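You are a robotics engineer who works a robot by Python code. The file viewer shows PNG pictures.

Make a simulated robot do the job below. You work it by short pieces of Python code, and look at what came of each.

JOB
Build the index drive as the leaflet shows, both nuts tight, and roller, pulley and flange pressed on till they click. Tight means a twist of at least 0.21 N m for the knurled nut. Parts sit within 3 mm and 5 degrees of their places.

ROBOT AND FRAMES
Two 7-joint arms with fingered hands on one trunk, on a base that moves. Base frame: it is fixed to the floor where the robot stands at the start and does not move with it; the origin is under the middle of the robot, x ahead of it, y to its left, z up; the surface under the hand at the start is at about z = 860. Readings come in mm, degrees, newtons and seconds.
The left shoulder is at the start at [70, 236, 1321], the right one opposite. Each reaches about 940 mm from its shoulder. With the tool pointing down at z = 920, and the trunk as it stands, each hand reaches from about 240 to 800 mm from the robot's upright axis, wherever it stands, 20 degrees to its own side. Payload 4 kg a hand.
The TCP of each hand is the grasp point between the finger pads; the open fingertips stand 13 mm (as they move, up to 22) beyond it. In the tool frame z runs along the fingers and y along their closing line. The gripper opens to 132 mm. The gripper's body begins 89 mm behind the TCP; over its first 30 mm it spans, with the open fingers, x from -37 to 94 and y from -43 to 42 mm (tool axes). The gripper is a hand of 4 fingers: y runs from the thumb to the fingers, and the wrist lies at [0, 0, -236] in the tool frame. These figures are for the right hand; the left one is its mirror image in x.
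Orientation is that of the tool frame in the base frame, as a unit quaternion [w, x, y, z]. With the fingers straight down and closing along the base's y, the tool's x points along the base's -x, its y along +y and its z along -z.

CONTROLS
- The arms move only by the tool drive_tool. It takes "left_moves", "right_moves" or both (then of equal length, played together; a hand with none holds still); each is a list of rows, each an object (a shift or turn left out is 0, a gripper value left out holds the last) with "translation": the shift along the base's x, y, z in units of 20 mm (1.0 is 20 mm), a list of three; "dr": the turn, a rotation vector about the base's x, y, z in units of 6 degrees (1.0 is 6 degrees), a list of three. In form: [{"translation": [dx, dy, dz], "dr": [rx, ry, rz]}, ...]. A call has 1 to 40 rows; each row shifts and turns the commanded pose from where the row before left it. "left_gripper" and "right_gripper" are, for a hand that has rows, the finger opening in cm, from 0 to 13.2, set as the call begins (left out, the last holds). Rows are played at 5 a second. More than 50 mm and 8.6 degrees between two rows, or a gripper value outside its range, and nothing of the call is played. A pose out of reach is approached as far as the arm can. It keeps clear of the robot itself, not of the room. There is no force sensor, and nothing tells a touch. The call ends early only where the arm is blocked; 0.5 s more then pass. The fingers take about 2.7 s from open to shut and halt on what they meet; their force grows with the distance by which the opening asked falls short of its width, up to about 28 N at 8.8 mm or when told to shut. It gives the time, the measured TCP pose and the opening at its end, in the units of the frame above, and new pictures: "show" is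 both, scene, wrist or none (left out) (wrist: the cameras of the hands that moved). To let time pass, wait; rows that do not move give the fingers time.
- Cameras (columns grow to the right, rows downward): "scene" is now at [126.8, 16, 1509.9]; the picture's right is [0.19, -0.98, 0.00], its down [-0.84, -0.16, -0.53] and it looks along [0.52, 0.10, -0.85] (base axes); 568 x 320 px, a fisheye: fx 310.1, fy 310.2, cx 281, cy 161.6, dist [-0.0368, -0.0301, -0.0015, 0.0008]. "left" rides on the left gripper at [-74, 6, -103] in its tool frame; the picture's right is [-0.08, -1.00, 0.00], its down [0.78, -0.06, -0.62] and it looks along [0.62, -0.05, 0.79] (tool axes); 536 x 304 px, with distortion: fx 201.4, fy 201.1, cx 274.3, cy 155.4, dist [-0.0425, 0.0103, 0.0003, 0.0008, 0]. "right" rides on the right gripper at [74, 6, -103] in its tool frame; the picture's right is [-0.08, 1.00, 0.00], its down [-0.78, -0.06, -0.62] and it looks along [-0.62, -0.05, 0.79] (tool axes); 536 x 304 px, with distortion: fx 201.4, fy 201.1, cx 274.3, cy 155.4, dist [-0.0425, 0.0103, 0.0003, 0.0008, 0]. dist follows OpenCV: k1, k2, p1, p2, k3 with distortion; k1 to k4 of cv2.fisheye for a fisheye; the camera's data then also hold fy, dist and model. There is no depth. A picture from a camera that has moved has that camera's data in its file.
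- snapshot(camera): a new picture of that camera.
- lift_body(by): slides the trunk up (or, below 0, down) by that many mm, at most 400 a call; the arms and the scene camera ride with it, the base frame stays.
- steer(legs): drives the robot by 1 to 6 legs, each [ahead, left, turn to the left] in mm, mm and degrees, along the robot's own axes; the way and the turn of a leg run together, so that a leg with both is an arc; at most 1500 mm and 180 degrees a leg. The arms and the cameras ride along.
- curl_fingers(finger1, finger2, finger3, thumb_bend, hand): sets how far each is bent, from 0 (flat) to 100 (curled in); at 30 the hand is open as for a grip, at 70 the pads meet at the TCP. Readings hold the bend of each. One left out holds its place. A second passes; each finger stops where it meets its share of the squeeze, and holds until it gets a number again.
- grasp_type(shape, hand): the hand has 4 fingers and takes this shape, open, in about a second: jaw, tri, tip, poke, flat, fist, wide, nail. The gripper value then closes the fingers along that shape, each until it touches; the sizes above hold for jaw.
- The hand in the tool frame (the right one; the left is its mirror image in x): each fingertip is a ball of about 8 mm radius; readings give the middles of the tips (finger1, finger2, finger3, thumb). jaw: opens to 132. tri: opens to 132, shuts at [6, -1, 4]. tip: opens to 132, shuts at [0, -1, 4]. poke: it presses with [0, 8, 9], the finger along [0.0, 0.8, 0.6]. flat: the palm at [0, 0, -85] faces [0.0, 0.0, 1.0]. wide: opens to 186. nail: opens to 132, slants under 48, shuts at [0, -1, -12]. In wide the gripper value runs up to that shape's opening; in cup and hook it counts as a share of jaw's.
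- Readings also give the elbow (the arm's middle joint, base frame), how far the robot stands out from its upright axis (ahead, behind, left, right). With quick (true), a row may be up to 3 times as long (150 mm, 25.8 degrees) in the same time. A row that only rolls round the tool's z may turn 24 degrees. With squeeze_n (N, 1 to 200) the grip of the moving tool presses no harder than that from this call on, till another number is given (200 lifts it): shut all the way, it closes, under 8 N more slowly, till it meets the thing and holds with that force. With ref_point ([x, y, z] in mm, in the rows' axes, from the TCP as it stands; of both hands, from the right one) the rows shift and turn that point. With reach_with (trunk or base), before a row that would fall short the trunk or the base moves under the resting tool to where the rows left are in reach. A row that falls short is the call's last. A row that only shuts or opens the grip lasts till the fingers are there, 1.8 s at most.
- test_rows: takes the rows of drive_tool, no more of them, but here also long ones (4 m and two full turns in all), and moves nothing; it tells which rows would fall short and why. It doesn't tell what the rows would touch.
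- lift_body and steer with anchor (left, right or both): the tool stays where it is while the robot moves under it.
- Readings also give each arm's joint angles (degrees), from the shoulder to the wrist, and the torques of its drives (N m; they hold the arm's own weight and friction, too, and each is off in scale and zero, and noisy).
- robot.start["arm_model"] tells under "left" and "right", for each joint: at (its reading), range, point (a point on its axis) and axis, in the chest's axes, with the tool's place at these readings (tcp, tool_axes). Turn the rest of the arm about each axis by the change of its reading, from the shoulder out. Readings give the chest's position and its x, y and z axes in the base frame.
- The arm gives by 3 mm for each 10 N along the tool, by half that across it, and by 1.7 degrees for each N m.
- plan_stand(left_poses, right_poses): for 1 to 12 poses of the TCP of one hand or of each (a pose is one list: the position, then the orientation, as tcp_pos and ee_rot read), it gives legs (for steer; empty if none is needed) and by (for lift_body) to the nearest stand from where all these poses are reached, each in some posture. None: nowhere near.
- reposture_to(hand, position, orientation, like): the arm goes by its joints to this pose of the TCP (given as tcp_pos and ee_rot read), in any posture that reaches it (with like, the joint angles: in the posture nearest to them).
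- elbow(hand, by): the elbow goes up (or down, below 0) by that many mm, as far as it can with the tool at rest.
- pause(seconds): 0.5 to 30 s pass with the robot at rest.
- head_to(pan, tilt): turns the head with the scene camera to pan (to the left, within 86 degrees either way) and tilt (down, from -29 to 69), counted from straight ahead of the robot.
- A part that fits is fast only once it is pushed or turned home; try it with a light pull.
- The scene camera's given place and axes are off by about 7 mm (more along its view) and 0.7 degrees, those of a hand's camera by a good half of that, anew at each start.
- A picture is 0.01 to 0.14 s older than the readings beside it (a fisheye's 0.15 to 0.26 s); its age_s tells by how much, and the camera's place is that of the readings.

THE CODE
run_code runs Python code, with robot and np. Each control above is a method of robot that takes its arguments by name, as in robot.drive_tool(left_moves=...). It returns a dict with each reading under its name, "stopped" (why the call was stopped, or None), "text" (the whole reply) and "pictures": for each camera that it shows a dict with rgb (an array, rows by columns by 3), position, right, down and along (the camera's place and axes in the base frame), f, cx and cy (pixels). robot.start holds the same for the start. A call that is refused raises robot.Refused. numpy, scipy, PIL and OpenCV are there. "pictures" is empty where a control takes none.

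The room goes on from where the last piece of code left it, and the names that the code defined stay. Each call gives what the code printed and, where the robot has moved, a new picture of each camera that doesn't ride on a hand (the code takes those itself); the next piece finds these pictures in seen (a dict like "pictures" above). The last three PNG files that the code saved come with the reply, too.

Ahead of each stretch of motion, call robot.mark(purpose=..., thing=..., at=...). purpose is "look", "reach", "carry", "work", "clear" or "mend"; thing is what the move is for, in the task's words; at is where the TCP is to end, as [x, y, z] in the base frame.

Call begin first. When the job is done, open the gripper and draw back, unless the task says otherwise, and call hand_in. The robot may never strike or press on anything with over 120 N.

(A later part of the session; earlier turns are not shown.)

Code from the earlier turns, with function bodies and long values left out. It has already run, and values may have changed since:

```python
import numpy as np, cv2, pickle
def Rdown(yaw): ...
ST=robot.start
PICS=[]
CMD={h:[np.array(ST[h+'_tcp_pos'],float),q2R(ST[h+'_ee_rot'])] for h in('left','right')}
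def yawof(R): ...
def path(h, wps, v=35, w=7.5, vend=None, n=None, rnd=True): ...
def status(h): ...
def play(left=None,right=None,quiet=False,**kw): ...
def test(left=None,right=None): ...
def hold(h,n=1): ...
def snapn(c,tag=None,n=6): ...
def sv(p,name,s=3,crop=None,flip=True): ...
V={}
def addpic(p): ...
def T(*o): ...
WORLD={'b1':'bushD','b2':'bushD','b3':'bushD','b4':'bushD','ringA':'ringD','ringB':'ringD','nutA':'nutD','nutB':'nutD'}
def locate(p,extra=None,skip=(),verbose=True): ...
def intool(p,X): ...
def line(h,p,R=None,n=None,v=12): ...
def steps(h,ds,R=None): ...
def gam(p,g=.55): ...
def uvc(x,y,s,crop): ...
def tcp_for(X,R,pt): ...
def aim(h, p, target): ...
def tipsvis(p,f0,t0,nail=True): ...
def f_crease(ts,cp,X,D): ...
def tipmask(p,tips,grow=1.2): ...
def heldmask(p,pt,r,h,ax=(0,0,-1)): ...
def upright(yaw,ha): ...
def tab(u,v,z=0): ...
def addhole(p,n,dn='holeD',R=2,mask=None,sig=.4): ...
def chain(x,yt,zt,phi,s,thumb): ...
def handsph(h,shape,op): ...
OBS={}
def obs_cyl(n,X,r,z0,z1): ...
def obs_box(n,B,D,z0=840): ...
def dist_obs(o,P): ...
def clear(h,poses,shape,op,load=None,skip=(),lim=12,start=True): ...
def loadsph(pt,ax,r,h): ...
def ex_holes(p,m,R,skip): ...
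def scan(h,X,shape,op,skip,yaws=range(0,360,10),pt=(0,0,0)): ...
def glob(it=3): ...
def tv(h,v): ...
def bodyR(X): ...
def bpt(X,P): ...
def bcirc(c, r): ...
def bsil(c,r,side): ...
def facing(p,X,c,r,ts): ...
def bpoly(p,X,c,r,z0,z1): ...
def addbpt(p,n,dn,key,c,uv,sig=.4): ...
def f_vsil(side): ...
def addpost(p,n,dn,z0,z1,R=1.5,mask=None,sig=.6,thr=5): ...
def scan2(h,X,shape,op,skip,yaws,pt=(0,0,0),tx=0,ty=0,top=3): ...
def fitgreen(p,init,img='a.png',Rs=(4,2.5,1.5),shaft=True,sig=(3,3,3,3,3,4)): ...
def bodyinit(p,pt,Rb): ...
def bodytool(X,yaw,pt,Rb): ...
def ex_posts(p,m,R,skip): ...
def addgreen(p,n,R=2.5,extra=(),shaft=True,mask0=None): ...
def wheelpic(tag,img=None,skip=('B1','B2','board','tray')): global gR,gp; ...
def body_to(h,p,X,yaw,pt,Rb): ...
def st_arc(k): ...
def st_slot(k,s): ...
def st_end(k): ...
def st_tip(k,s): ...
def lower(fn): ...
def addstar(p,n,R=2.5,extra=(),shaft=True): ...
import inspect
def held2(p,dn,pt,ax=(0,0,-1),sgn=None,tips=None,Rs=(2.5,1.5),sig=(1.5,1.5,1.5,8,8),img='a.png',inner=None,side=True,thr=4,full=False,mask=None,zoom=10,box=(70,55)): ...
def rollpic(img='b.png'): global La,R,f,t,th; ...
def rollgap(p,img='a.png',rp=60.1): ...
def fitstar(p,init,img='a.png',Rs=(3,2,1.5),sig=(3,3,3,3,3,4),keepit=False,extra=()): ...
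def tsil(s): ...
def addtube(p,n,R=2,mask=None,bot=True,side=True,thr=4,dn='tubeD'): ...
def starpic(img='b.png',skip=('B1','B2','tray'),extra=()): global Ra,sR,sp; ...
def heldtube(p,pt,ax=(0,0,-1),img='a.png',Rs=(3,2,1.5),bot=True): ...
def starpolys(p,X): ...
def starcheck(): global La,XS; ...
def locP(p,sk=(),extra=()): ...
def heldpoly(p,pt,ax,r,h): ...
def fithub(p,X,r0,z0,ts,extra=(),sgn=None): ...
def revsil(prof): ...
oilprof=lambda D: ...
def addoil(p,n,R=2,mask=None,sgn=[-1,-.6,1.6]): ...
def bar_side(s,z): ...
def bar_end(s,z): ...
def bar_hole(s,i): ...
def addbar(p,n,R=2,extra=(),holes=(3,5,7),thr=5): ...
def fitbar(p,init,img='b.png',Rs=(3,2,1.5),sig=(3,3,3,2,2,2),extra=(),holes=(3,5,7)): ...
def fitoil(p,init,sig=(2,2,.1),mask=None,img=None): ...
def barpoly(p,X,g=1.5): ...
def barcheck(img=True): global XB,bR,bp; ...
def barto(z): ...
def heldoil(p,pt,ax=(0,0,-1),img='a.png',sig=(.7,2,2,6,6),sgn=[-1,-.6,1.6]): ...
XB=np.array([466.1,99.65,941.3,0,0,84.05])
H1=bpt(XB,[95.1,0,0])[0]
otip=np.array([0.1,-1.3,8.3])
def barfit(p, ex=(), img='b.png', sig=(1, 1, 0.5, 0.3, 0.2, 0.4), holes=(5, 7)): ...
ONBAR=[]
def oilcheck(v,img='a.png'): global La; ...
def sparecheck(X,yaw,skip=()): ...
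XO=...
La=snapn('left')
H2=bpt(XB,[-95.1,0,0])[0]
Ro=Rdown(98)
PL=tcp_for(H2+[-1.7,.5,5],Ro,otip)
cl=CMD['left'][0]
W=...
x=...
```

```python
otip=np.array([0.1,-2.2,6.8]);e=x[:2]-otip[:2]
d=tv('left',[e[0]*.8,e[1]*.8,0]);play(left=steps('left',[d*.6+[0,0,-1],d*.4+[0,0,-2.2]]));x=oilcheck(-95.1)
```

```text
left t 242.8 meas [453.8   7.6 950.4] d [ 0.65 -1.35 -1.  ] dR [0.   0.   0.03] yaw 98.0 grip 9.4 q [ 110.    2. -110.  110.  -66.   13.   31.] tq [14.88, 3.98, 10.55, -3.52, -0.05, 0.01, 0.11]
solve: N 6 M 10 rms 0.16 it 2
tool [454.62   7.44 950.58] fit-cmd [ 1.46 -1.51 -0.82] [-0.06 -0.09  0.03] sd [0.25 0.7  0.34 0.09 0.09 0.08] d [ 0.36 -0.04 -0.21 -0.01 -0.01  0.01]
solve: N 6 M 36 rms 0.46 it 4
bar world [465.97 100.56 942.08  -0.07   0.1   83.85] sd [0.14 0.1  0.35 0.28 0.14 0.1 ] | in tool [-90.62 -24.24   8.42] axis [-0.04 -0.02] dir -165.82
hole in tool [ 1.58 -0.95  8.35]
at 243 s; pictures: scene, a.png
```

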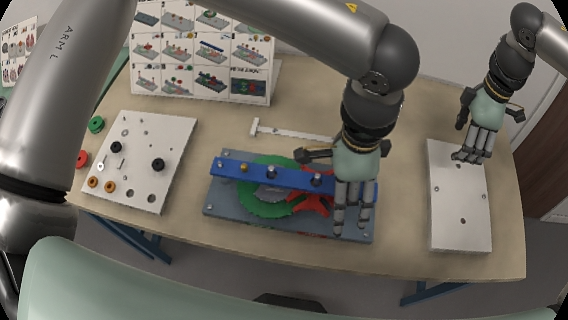

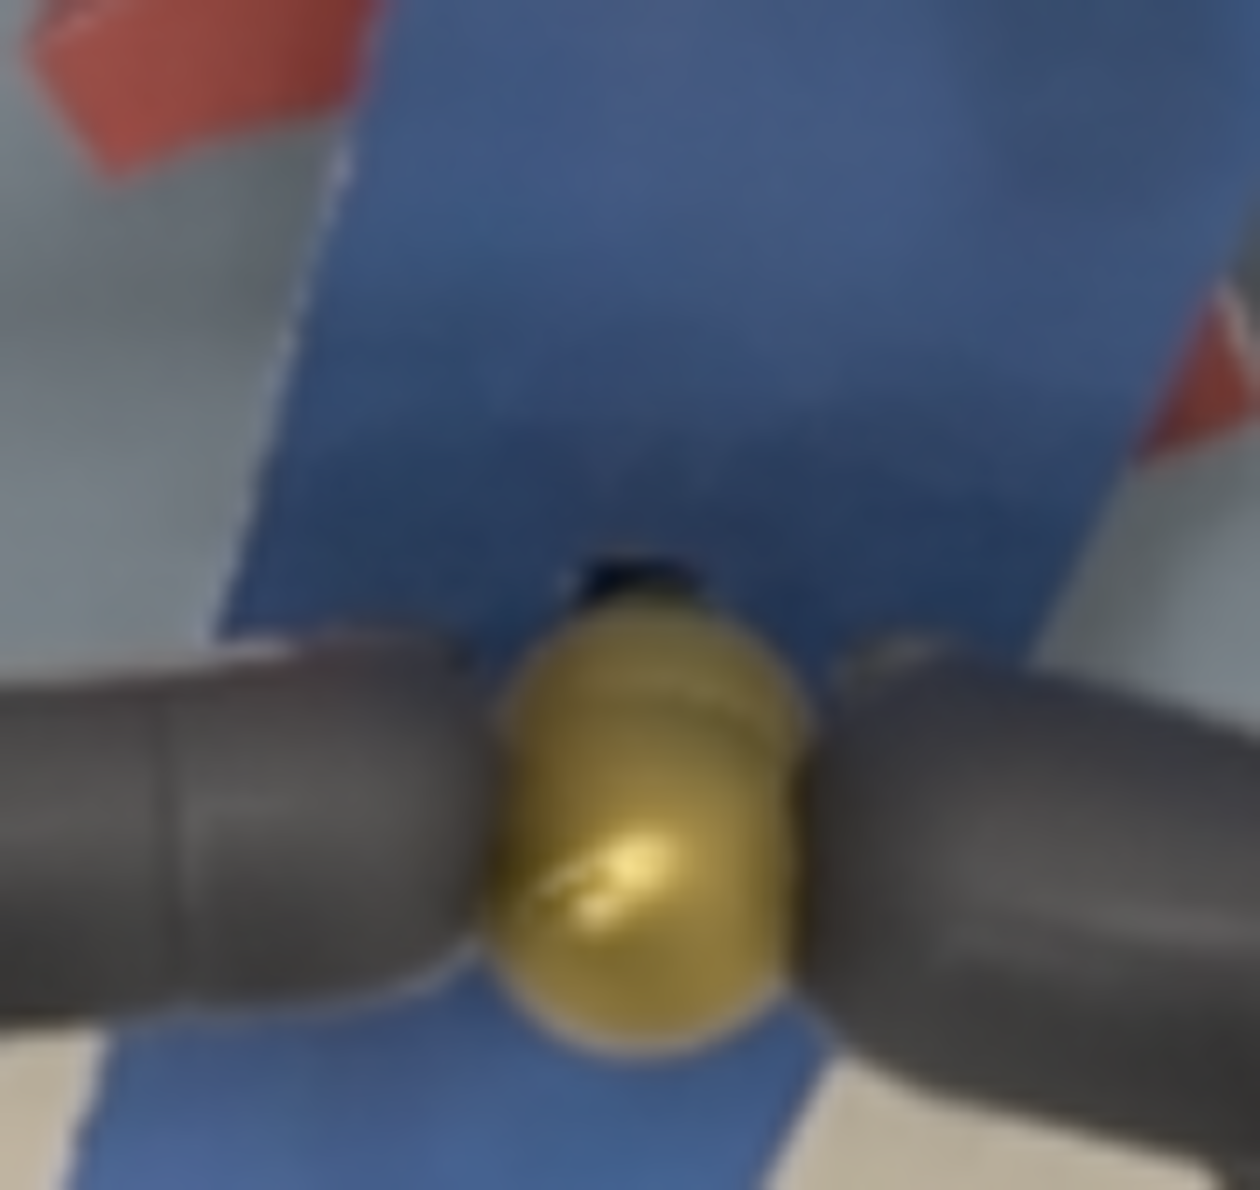

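```python
for k in range(3):
    e=x[:2]-otip[:2]+[0.2,0]
    if np.linalg.norm(e)<0.7: break
    d=tv('left',[e[0]*.6,e[1]*.6,0]);play(left=steps('left',[d]));x=oilcheck(-95.1)
e=x[:2]-otip[:2]+[0.2,0];print(e)
if np.linalg.norm(e)<0.7:
    play(left=steps('left',[-1.2,-1.5,-1.5,-1.3]));x=oilcheck(-95.1,'b.png')
```

```text
left t 243.3 meas [454.8   7.2 950.9] d [ 2.25 -0.65 -0.5 ] dR [0.   0.   0.11] yaw 98.1 grip 9.8 q [ 110.    2. -109.  110.  -66.   13.   31.] tq [14.9, 2.87, 10.58, -3.51, -0.16, 0.05, 0.16]
solve: N 6 M 12 rms 0.22 it 3
tool [454.25   7.18 950.95] fit-cmd [ 1.7  -0.66 -0.45] [ 0.   -0.05  0.08] sd [0.22 0.7  0.28 0.09 0.09 0.08] d [-0.38  0.04 -0.31 -0.01  0.01 -0.  ]
solve: N 6 M 39 rms 0.55 it 5
bar world [465.98 100.84 942.11  -0.13   0.    83.93] sd [0.14 0.1  0.34 0.27 0.13 0.1 ] | in tool [-91.08 -24.77   8.84] axis [-0.01  0.08] dir -165.85
hole in tool [ 1.14 -1.52  8.86]
left t 243.9 meas [452.6   4.4 950.7] d [ 0.35 -2.66 -0.7 ] dR [0.   0.   0.11] yaw 98.1 grip 9.9 q [ 110.    2. -109.  109.  -66.   13.   31.] tq [15.59, 3.06, 10.69, -3.46, -0.15, 0.1, 0.09]
solve: N 6 M 10 rms 0.15 it 2
tool [453.41   4.66 950.64] fit-cmd [ 1.16 -2.4  -0.76] [-0.05 -0.08  0.06] sd [0.24 0.7  0.31 0.09 0.09 0.08] d [ 0.8  -0.08  0.25  0.   -0.03 -0.01]
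solve: N 6 M 34 rms 0.57 it 5
bar world [465.86  99.72 942.1   -0.14   0.    83.85] sd [0.15 0.1  0.35 0.28 0.14 0.11] | in tool [-92.38 -25.65   8.47] axis [0.04 0.07] dir -165.78
hole in tool [-0.2  -2.29  8.56]
[-0.1  -0.09]
left t 245.0 meas [452.2   6.1 945.9] d [-0.05 -0.96  0.  ] dR [0.   0.   0.11] yaw 98.1 grip 10.2 q [ 110.    2. -110.  109.  -66.   12.   31.] tq [14.35, 2.31, 9.72, -2.82, -0.09, 0.14, 0.12]
solve: N 6 M 10 rms 0.25 it 3
tool [452.87   5.94 945.75] fit-cmd [ 0.62 -1.12 -0.15] [-0.08 -0.11  0.08] sd [0.23 0.7  0.31 0.09 0.09 0.08] d [ 0.27 -0.03 -0.31 -0.   -0.01  0.01]
solve: N 6 M 37 rms 0.53 it 5
bar world [465.65 100.22 942.31  -0.14   0.04  83.88] sd [0.14 0.1  0.33 0.27 0.13 0.1 ] | in tool [-91.55 -25.9    3.33] axis [0.03 0.04] dir -165.8
hole in tool [ 0.64 -2.57  3.4 ]
at 245 s; pictures: scene, a.png, b.png
```

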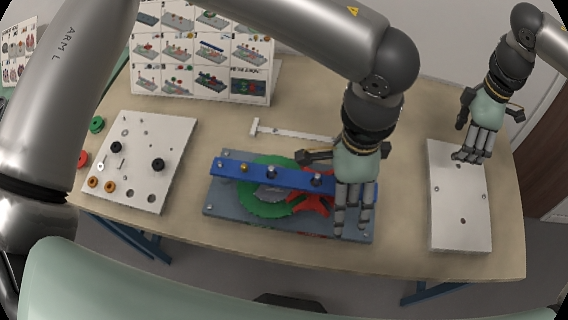

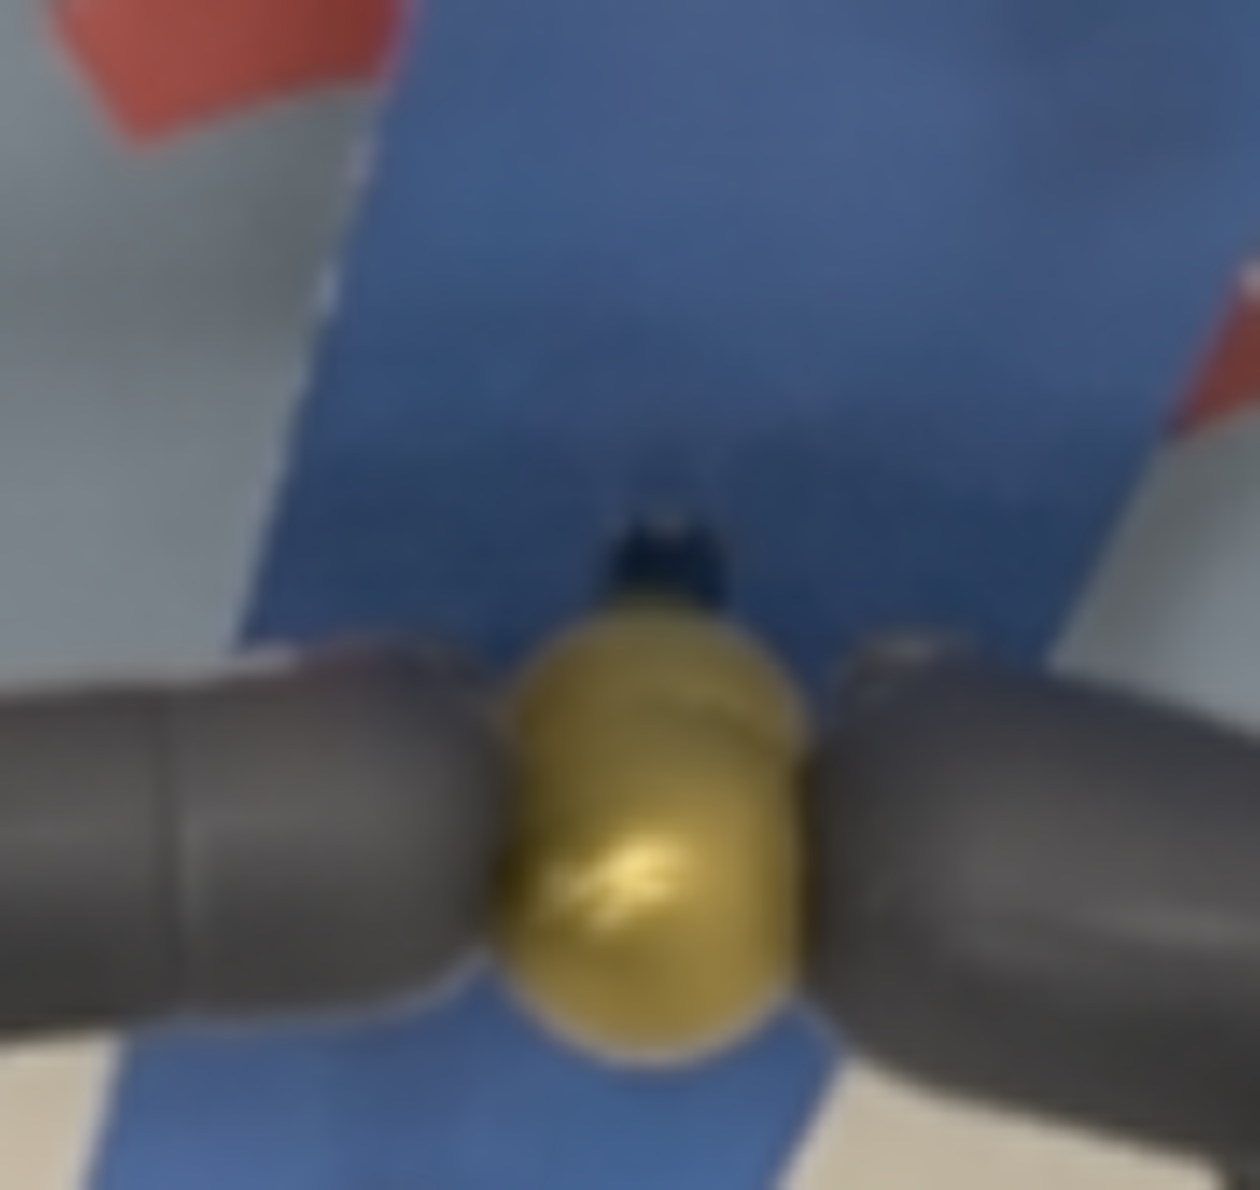

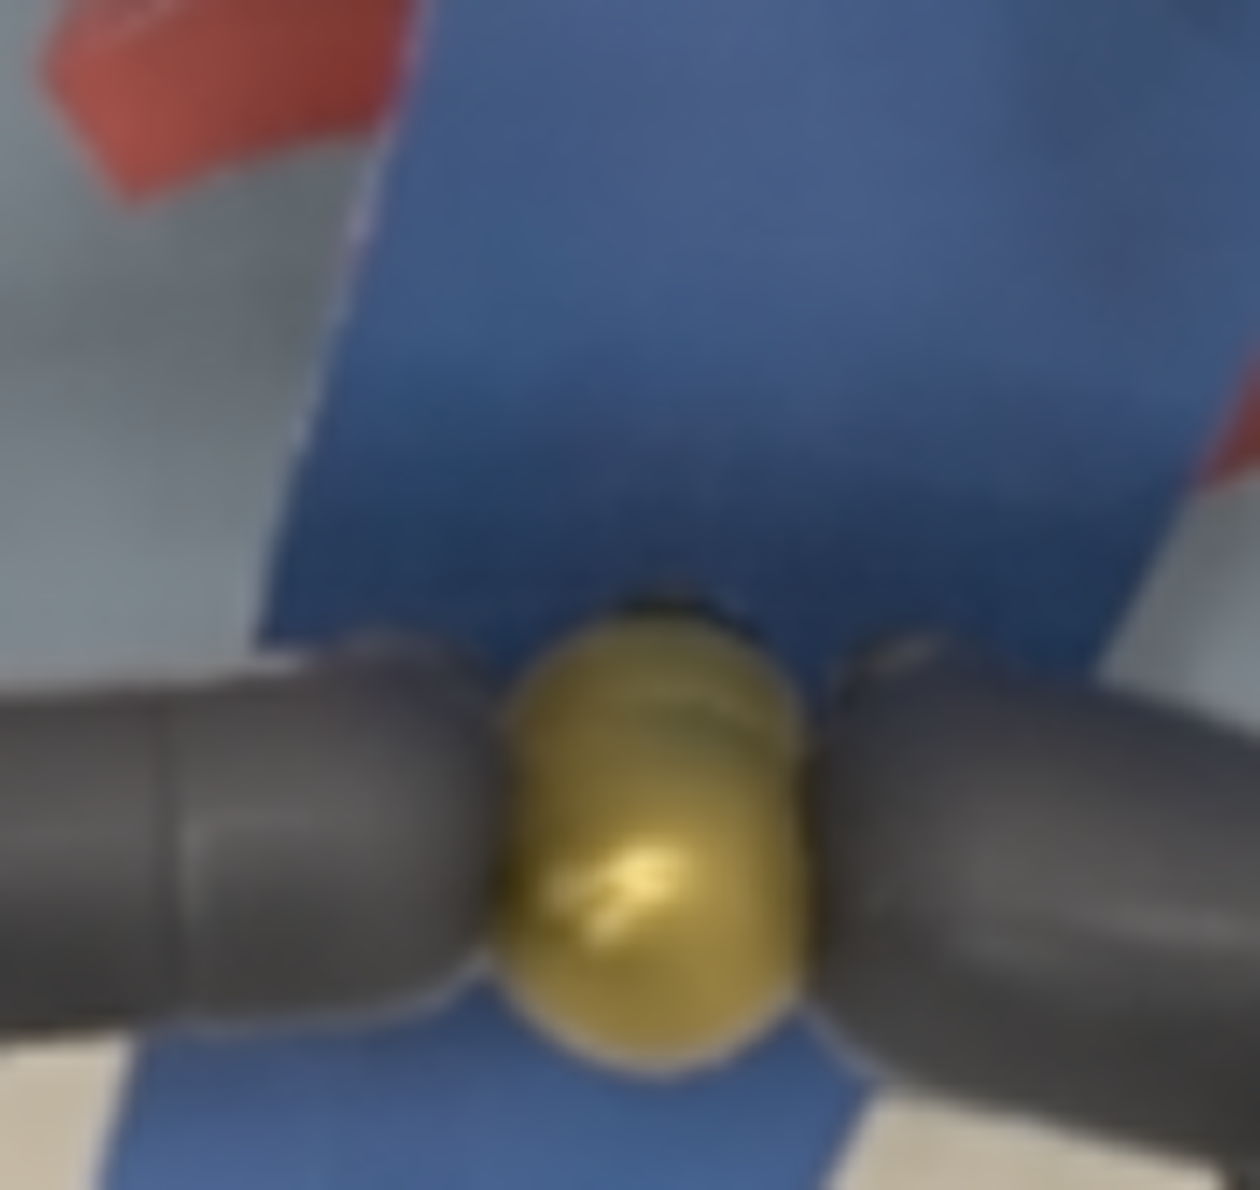

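```python
play(left=steps('left',[tv('left',[0.3,-0.2,2]),-2.2,-1.6]));x=oilcheck(-95.1);sv(gam(La,.7),'b.png',3)
for y in(106,114,122):sparecheck([*V['b2'][:2],873],y,['b2'])
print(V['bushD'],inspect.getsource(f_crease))
old=[p for p in PICS if p['cam']=='left' and 'cmd' in p and p['id']<47];print([(p['id'],p['tag'],p['tcp'].round(0).tolist(),p['grip']) for p in old])
```

```text
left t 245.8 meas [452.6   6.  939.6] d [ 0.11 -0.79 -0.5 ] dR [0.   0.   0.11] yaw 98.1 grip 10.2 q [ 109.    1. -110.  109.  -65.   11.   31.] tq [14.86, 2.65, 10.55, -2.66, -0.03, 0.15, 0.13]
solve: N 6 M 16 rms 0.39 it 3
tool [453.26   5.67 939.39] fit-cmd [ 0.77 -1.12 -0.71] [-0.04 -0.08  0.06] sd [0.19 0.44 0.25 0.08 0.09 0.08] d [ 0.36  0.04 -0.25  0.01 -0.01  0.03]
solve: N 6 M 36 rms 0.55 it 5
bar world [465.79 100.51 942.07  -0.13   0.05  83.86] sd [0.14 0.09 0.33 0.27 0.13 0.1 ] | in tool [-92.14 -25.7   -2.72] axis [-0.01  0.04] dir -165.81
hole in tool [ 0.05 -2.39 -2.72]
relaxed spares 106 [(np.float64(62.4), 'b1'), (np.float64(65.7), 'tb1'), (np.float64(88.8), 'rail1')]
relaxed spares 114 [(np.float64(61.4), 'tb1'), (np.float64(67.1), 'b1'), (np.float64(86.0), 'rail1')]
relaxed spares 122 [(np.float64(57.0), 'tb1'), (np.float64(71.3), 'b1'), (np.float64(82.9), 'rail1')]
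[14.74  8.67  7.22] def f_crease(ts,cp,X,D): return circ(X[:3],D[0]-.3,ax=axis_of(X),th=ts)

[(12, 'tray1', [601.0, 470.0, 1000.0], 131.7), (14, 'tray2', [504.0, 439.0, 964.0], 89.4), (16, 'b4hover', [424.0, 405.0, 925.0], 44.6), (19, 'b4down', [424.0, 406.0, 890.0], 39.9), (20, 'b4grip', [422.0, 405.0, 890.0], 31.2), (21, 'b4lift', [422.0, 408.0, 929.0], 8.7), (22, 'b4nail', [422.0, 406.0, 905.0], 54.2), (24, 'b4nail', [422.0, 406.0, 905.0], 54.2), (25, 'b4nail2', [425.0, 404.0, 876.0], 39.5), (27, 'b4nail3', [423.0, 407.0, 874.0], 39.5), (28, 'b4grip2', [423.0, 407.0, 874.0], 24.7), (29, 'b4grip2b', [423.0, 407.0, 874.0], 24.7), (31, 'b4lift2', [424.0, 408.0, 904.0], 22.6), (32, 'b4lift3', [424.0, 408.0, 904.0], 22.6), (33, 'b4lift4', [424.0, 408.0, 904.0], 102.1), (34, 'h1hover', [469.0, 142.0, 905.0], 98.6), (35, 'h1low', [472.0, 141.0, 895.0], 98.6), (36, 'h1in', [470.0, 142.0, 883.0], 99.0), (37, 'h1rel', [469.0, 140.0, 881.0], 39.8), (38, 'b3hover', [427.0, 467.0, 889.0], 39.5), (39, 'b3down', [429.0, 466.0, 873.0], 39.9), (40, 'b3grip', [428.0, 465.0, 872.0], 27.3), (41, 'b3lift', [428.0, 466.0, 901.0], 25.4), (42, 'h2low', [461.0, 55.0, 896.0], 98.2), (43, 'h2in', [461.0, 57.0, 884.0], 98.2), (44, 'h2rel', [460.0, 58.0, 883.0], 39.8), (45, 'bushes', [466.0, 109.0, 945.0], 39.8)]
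at 246 s; pictures: scene, a.png, b.png
```

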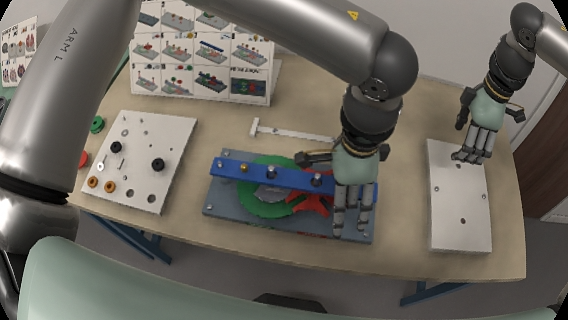

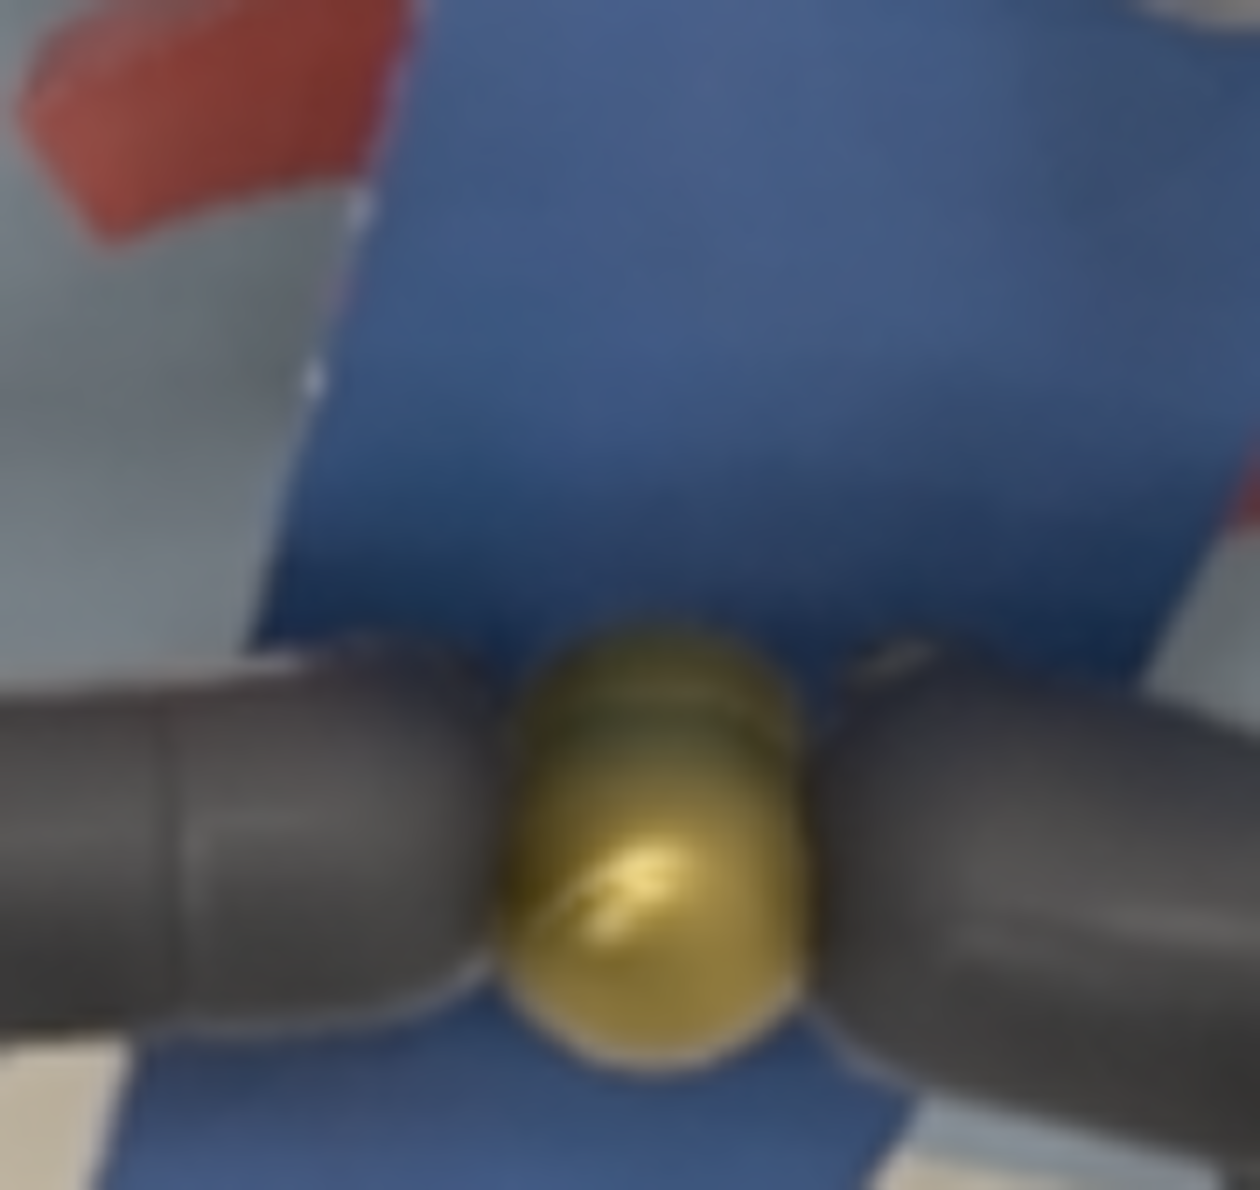

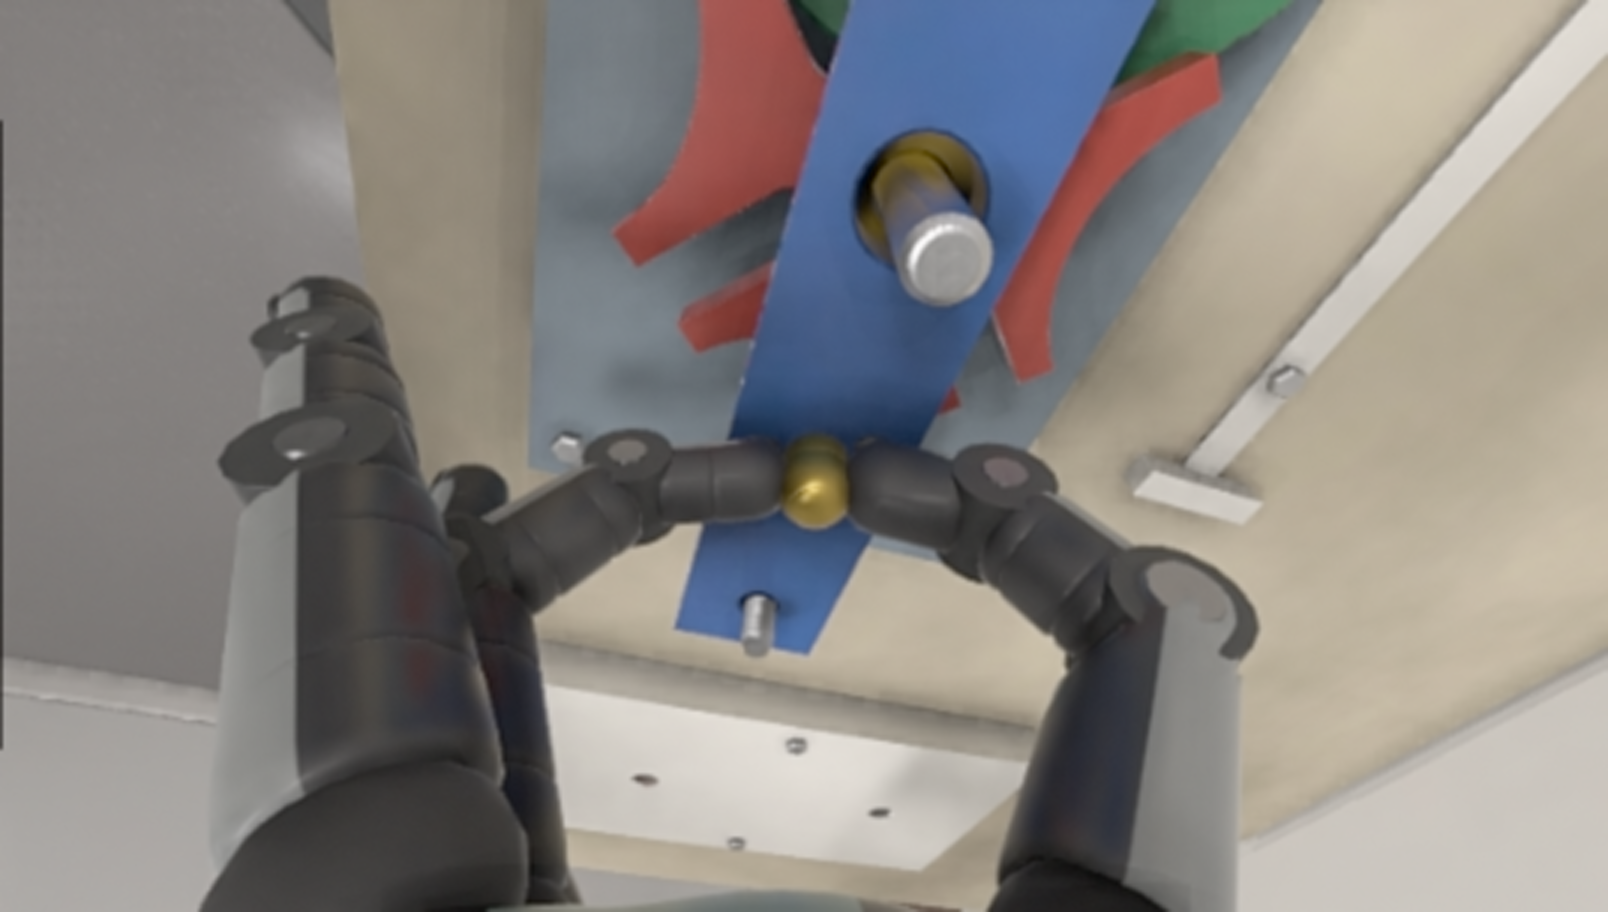

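```python
import inspect
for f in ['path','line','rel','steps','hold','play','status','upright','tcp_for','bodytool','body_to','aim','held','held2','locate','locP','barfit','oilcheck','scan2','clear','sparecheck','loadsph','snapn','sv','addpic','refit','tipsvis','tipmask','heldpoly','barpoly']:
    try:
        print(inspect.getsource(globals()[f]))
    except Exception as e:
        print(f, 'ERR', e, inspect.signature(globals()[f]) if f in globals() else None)
```

```text
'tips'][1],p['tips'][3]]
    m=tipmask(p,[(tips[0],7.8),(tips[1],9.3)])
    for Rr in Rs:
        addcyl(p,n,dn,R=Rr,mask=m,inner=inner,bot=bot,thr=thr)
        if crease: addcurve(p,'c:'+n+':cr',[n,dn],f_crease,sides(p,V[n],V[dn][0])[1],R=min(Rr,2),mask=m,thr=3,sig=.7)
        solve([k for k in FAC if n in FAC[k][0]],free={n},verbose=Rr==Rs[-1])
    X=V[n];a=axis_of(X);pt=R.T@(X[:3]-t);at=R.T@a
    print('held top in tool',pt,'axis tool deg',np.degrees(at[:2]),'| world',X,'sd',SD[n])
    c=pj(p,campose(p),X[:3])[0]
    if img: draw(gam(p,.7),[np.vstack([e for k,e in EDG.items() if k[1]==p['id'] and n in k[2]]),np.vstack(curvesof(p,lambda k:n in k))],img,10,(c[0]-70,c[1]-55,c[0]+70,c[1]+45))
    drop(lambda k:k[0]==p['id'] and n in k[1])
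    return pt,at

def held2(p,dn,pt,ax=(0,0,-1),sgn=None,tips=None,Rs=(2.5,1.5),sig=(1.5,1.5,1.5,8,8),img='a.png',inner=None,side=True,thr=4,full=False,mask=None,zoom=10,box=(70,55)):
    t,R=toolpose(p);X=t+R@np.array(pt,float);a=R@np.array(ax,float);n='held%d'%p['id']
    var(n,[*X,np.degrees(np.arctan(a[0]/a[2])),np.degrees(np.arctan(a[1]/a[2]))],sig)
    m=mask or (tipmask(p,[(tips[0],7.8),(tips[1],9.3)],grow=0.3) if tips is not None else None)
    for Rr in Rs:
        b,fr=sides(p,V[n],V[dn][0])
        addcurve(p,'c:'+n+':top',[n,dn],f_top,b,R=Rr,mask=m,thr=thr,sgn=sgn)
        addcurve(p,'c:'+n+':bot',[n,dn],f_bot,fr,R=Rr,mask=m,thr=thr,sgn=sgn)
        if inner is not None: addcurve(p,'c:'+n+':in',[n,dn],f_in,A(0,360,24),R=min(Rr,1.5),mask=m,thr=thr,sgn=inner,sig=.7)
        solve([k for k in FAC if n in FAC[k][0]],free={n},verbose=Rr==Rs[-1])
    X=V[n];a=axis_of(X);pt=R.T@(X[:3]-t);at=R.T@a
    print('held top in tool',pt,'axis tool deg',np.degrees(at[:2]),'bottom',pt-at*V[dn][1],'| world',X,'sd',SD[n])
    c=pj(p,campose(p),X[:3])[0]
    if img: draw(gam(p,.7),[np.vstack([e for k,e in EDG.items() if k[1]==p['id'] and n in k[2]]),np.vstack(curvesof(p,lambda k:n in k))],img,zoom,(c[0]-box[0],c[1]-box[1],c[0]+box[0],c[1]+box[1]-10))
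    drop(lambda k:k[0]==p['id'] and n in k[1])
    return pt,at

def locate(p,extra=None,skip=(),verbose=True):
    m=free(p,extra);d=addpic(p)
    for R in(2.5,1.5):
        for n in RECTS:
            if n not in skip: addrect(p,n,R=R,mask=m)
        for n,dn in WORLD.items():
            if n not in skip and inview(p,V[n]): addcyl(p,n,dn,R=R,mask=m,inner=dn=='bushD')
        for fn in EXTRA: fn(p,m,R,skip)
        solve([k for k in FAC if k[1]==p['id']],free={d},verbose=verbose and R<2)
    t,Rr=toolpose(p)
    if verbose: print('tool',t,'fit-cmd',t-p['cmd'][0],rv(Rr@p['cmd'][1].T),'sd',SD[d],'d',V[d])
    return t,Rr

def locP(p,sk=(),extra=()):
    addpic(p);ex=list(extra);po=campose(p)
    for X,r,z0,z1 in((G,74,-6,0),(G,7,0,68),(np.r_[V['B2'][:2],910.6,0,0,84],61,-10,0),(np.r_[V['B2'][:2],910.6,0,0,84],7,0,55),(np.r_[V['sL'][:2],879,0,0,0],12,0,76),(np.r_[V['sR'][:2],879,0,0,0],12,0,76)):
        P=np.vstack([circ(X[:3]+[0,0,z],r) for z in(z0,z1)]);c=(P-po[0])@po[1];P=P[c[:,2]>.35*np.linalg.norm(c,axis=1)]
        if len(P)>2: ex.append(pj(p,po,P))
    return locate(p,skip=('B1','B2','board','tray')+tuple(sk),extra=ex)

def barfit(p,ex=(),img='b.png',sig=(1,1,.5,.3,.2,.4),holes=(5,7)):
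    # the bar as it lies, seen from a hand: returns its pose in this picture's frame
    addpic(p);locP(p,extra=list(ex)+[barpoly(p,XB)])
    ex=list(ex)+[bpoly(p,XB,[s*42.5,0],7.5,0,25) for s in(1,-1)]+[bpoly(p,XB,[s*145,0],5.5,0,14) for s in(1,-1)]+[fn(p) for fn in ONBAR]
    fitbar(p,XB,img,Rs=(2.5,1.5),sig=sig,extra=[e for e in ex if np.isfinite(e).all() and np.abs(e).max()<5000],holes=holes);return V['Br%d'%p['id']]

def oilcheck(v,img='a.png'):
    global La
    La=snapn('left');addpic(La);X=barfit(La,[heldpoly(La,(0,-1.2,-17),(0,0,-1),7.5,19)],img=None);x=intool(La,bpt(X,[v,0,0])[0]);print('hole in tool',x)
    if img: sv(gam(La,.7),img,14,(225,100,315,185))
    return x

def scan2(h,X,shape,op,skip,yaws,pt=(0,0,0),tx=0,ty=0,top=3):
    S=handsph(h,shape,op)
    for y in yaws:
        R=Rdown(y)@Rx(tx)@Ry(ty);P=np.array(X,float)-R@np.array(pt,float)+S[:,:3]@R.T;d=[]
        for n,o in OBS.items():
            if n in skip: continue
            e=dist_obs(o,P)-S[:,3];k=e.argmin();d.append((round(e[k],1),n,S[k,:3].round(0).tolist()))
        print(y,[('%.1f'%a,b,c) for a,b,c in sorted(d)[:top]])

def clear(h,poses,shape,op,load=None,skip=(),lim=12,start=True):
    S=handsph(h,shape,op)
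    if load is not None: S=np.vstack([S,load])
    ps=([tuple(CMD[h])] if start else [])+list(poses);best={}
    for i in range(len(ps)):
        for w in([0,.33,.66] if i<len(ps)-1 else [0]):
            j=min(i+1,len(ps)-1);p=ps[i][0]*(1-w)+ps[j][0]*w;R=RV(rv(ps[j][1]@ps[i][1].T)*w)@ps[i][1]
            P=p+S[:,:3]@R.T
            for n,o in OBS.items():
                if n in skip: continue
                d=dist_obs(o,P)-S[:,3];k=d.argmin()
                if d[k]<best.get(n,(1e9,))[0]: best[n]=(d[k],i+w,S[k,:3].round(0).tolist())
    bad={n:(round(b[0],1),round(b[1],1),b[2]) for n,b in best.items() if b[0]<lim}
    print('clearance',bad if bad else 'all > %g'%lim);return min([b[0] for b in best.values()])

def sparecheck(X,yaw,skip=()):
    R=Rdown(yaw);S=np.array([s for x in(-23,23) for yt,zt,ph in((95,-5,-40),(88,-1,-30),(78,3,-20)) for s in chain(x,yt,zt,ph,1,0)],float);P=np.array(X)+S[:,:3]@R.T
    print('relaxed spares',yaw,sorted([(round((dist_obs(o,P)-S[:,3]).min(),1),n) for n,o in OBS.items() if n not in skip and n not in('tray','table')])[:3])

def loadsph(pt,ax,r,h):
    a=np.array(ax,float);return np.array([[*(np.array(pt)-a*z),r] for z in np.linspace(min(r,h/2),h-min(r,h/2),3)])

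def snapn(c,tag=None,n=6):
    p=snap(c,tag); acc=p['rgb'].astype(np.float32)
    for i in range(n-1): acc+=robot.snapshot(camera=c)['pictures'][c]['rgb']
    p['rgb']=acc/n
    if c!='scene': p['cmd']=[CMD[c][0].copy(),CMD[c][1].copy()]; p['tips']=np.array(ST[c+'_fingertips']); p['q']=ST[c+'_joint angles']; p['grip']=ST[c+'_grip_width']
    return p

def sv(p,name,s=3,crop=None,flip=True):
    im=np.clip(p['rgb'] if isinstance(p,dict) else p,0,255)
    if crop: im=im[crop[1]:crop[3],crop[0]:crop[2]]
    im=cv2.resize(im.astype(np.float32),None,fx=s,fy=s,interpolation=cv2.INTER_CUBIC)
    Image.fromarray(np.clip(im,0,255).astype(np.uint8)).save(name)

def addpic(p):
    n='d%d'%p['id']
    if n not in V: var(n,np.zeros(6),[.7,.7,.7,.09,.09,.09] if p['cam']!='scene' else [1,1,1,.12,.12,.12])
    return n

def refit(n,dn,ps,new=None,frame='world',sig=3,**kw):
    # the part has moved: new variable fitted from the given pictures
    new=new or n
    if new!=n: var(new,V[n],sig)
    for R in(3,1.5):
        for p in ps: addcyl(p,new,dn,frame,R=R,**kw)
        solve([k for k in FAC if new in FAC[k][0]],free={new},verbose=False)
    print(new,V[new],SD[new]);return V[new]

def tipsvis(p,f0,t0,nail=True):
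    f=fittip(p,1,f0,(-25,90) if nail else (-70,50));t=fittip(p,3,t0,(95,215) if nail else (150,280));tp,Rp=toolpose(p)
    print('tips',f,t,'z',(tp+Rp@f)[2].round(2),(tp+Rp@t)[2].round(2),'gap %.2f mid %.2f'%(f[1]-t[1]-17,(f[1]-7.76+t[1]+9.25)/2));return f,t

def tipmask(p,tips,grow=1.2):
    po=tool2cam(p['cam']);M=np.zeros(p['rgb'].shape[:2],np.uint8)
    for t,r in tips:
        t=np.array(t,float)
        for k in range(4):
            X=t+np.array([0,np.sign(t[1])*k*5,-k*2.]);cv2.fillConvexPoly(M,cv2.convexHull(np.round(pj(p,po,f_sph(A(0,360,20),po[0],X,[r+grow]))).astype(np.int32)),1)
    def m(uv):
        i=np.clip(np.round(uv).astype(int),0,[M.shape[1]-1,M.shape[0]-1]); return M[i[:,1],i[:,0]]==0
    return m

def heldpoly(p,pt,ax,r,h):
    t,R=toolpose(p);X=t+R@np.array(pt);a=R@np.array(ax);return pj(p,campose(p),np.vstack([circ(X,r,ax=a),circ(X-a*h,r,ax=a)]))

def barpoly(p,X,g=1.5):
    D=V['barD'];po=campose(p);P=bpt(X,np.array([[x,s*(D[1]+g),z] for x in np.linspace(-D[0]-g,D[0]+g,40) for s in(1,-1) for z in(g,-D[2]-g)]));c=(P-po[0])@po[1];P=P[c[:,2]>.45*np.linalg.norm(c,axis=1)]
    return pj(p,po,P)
at 246 s; pictures: none, as the robot has not moved
```

```python
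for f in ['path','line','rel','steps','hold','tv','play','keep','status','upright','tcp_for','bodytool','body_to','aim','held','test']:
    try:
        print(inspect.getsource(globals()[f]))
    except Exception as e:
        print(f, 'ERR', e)
status()
```

```text
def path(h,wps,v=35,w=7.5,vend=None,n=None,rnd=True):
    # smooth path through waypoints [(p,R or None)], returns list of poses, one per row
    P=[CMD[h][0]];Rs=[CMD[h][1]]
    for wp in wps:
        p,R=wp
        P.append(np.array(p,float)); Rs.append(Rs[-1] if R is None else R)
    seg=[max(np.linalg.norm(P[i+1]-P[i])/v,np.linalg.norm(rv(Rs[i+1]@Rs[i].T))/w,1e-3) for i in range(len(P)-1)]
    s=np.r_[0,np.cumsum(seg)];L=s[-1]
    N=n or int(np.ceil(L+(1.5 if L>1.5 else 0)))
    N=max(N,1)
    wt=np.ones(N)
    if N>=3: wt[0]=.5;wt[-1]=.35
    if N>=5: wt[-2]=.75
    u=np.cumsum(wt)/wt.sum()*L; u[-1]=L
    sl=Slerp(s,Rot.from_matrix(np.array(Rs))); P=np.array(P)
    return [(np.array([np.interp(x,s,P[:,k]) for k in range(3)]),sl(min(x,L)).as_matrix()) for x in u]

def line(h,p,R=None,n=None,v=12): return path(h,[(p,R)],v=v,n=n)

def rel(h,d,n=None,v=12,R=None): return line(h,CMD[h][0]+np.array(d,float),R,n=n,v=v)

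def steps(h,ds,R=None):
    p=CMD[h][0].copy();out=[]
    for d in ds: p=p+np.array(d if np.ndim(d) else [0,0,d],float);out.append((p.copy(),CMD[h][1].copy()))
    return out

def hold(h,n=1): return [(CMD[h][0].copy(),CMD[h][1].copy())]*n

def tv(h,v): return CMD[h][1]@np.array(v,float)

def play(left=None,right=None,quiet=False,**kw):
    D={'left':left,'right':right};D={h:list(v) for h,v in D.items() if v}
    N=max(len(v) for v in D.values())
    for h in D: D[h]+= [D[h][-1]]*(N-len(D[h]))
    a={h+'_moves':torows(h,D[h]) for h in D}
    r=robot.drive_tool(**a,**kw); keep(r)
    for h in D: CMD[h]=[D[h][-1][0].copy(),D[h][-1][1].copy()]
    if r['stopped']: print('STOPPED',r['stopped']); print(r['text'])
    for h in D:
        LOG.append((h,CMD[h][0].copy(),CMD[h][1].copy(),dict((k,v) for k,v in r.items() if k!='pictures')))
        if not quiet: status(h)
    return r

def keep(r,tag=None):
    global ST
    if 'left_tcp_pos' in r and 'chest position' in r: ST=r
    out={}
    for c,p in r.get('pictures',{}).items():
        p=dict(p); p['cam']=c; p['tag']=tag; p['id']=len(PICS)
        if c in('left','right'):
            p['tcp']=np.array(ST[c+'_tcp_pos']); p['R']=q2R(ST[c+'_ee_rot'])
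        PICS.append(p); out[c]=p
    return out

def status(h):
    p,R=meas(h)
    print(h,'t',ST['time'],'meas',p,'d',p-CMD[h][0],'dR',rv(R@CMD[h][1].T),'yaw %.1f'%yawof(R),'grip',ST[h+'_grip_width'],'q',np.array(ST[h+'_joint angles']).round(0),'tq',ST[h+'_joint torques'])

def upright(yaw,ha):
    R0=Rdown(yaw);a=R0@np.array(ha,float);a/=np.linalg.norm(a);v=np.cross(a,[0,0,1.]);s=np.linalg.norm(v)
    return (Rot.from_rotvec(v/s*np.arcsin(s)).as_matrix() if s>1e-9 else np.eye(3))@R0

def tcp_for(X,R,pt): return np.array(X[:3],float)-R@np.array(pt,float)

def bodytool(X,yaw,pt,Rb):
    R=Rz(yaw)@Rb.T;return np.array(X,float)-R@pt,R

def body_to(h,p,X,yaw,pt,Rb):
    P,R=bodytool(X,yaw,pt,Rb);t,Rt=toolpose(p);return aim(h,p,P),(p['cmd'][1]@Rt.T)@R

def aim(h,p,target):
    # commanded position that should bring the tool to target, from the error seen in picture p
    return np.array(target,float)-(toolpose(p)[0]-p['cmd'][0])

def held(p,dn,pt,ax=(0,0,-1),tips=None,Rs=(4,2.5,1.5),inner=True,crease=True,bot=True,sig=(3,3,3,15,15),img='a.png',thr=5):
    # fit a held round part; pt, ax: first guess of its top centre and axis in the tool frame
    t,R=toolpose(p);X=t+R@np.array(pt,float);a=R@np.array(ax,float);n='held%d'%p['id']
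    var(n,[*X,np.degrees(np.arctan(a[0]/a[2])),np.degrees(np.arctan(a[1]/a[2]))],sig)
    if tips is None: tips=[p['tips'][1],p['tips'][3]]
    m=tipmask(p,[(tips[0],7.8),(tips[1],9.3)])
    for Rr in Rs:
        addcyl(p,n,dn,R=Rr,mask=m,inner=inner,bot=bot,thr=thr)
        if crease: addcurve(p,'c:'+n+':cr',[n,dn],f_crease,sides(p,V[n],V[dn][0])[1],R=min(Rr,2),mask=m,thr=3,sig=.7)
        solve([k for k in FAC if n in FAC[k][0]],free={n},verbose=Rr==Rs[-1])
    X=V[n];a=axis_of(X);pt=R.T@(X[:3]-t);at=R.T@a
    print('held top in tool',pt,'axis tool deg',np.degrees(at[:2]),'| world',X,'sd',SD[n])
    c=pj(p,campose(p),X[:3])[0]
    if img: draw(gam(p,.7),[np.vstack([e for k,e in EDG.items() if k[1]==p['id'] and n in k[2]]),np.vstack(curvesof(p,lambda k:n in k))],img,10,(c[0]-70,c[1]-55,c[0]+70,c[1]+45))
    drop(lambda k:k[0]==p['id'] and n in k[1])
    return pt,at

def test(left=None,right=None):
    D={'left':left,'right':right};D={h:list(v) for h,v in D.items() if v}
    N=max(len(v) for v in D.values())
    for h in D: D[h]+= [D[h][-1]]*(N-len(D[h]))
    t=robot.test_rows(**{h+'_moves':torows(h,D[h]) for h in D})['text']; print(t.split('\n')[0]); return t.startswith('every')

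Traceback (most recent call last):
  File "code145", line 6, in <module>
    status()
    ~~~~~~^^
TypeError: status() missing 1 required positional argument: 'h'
at 246 s; pictures: none, as the robot has not moved
```

```python
status('left');print(CMD['left'][0],yawof(CMD['left'][1]))
for k in ['b1','b2','bushD','nutD','washD','redD','greenD','nutA','nutB2','washA','washB','red','green','B1','B2','sL','sR','barD']:
    print(k,V.get(k))
print(XB,H1,H2,list(OBS),WORLD,ONBAR)
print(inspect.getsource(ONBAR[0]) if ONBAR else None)
for y in (100,110,114,120,130): scan2('left',[*V['b2'][:2],873.],'nail',40,('tray','table','b2'),[y])
for y in (90,100,110,120,130,140): scan2('left',[*V['b1'][:2],873.],'nail',40,('tray','table','b1','b2'),[y])
for i in range(25,48):
    p=PICS[i];print(i,p['cam'],p.get('tag'),p.get('tcp'),p.get('grip'))
```

```text
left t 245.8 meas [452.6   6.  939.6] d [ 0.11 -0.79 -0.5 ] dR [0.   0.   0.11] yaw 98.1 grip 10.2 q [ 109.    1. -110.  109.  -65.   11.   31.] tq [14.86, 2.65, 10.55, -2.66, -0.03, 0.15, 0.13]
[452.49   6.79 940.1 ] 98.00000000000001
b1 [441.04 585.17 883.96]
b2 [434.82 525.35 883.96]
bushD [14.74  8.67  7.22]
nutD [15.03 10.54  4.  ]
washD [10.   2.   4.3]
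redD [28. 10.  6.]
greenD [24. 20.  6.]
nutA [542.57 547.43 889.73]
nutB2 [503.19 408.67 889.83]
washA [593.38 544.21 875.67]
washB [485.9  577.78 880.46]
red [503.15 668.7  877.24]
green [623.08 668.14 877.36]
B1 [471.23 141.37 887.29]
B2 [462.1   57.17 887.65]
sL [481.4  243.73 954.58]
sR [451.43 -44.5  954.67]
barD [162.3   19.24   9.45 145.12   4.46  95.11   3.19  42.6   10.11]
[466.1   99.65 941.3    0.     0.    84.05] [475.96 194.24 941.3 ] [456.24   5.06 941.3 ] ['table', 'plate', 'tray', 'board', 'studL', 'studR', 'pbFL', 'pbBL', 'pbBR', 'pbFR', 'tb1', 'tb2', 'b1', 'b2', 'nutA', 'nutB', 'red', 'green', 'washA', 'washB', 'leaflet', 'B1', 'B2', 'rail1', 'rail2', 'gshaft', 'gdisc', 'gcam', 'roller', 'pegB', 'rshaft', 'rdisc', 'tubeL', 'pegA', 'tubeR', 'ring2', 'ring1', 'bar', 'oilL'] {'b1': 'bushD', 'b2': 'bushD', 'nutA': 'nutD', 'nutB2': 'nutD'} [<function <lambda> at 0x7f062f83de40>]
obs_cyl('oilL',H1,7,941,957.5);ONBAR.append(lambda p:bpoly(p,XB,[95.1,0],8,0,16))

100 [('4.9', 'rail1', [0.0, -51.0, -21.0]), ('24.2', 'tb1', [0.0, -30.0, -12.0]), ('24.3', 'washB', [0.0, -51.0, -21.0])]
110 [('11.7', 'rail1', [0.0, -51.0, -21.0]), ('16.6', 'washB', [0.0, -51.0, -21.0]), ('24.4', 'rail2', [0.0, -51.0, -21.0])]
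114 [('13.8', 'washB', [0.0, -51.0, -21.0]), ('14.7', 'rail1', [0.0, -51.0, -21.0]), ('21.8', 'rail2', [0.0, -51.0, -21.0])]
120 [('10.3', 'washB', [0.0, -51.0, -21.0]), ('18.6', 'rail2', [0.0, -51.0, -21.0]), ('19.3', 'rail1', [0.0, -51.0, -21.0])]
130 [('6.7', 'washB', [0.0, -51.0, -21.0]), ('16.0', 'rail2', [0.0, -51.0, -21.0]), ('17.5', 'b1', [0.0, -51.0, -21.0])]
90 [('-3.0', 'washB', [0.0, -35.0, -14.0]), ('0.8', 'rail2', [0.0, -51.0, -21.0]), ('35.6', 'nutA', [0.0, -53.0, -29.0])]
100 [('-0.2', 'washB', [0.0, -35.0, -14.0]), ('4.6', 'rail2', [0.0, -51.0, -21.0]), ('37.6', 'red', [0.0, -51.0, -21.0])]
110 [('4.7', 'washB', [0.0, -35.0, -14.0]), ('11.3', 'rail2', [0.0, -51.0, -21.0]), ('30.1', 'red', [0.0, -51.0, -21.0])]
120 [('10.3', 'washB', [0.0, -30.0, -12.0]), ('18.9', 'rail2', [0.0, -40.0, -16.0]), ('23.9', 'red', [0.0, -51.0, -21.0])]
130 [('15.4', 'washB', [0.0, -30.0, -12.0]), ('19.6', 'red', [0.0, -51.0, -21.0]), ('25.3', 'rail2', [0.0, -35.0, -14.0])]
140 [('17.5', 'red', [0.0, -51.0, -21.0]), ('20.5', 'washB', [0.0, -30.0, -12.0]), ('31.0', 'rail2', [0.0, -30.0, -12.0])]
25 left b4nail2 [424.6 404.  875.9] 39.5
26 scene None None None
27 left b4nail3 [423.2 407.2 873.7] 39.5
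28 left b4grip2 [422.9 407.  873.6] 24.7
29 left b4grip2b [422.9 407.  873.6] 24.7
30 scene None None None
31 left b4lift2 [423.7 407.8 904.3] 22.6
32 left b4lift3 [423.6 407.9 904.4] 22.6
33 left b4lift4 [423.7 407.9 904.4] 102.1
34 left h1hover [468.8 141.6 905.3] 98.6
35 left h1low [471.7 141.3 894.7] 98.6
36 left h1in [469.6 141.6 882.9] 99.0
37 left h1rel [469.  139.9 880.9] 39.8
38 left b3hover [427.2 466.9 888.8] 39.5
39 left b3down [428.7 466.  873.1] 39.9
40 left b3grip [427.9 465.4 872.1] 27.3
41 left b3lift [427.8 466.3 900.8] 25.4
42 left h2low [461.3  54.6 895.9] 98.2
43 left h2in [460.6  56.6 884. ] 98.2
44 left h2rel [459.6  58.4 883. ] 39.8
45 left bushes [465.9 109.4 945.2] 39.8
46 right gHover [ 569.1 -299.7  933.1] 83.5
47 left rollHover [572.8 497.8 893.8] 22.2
at 246 s; pictures: none, as the robot has not moved
```

```python
obs_cyl('oilR',H2,7,941,957.5);ONBAR.append(lambda p:bpoly(p,XB,[-95.1,0],8,0,16))
p0=CMD['left'][0].copy()
robot.mark(purpose='clear',thing='right oiler',at=[p0[0],p0[1],985.])
play(left=hold('left',3)+steps('left',[3,8,14,20]),left_gripper=4.0,quiet=True)
R=Rdown(114);tgt=tcp_for([*V['b2'][:2],893.],R,(0,-1,0))
ps=path('left',[(p0+[-3,60,62],Rdown(100)),([440,300,1000],Rdown(108)),([tgt[0],tgt[1]-40,945],R),([tgt[0],tgt[1],912],R),(tgt,R)],v=42)
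c=clear('left',ps,'nail',40,skip=('b2',));print(len(ps))
if c>8 and test(left=ps):
    robot.mark(purpose='reach',thing='third bush',at=tgt.round(1).tolist())
    play(left=ps)
    La=snapn('left','b2hover');t,Rr=locate(La);print('b2 in tool',intool(La,V['b2'][:3]));print(La['tips'])
    sv(gam(La,.7),'a.png',2.5)
```

```text
clearance all > 12
15
left hand would fall short: row 12, 13, 14 (row 12: joint 3, 5 at its end (1 is at the shoulder); short by 21.0 mm and 1.0 degrees; another posture of the arm reaches the last pose; with reach_with the robot looks for a place from which the rows are in reach)
at 249 s; pictures: scene
```

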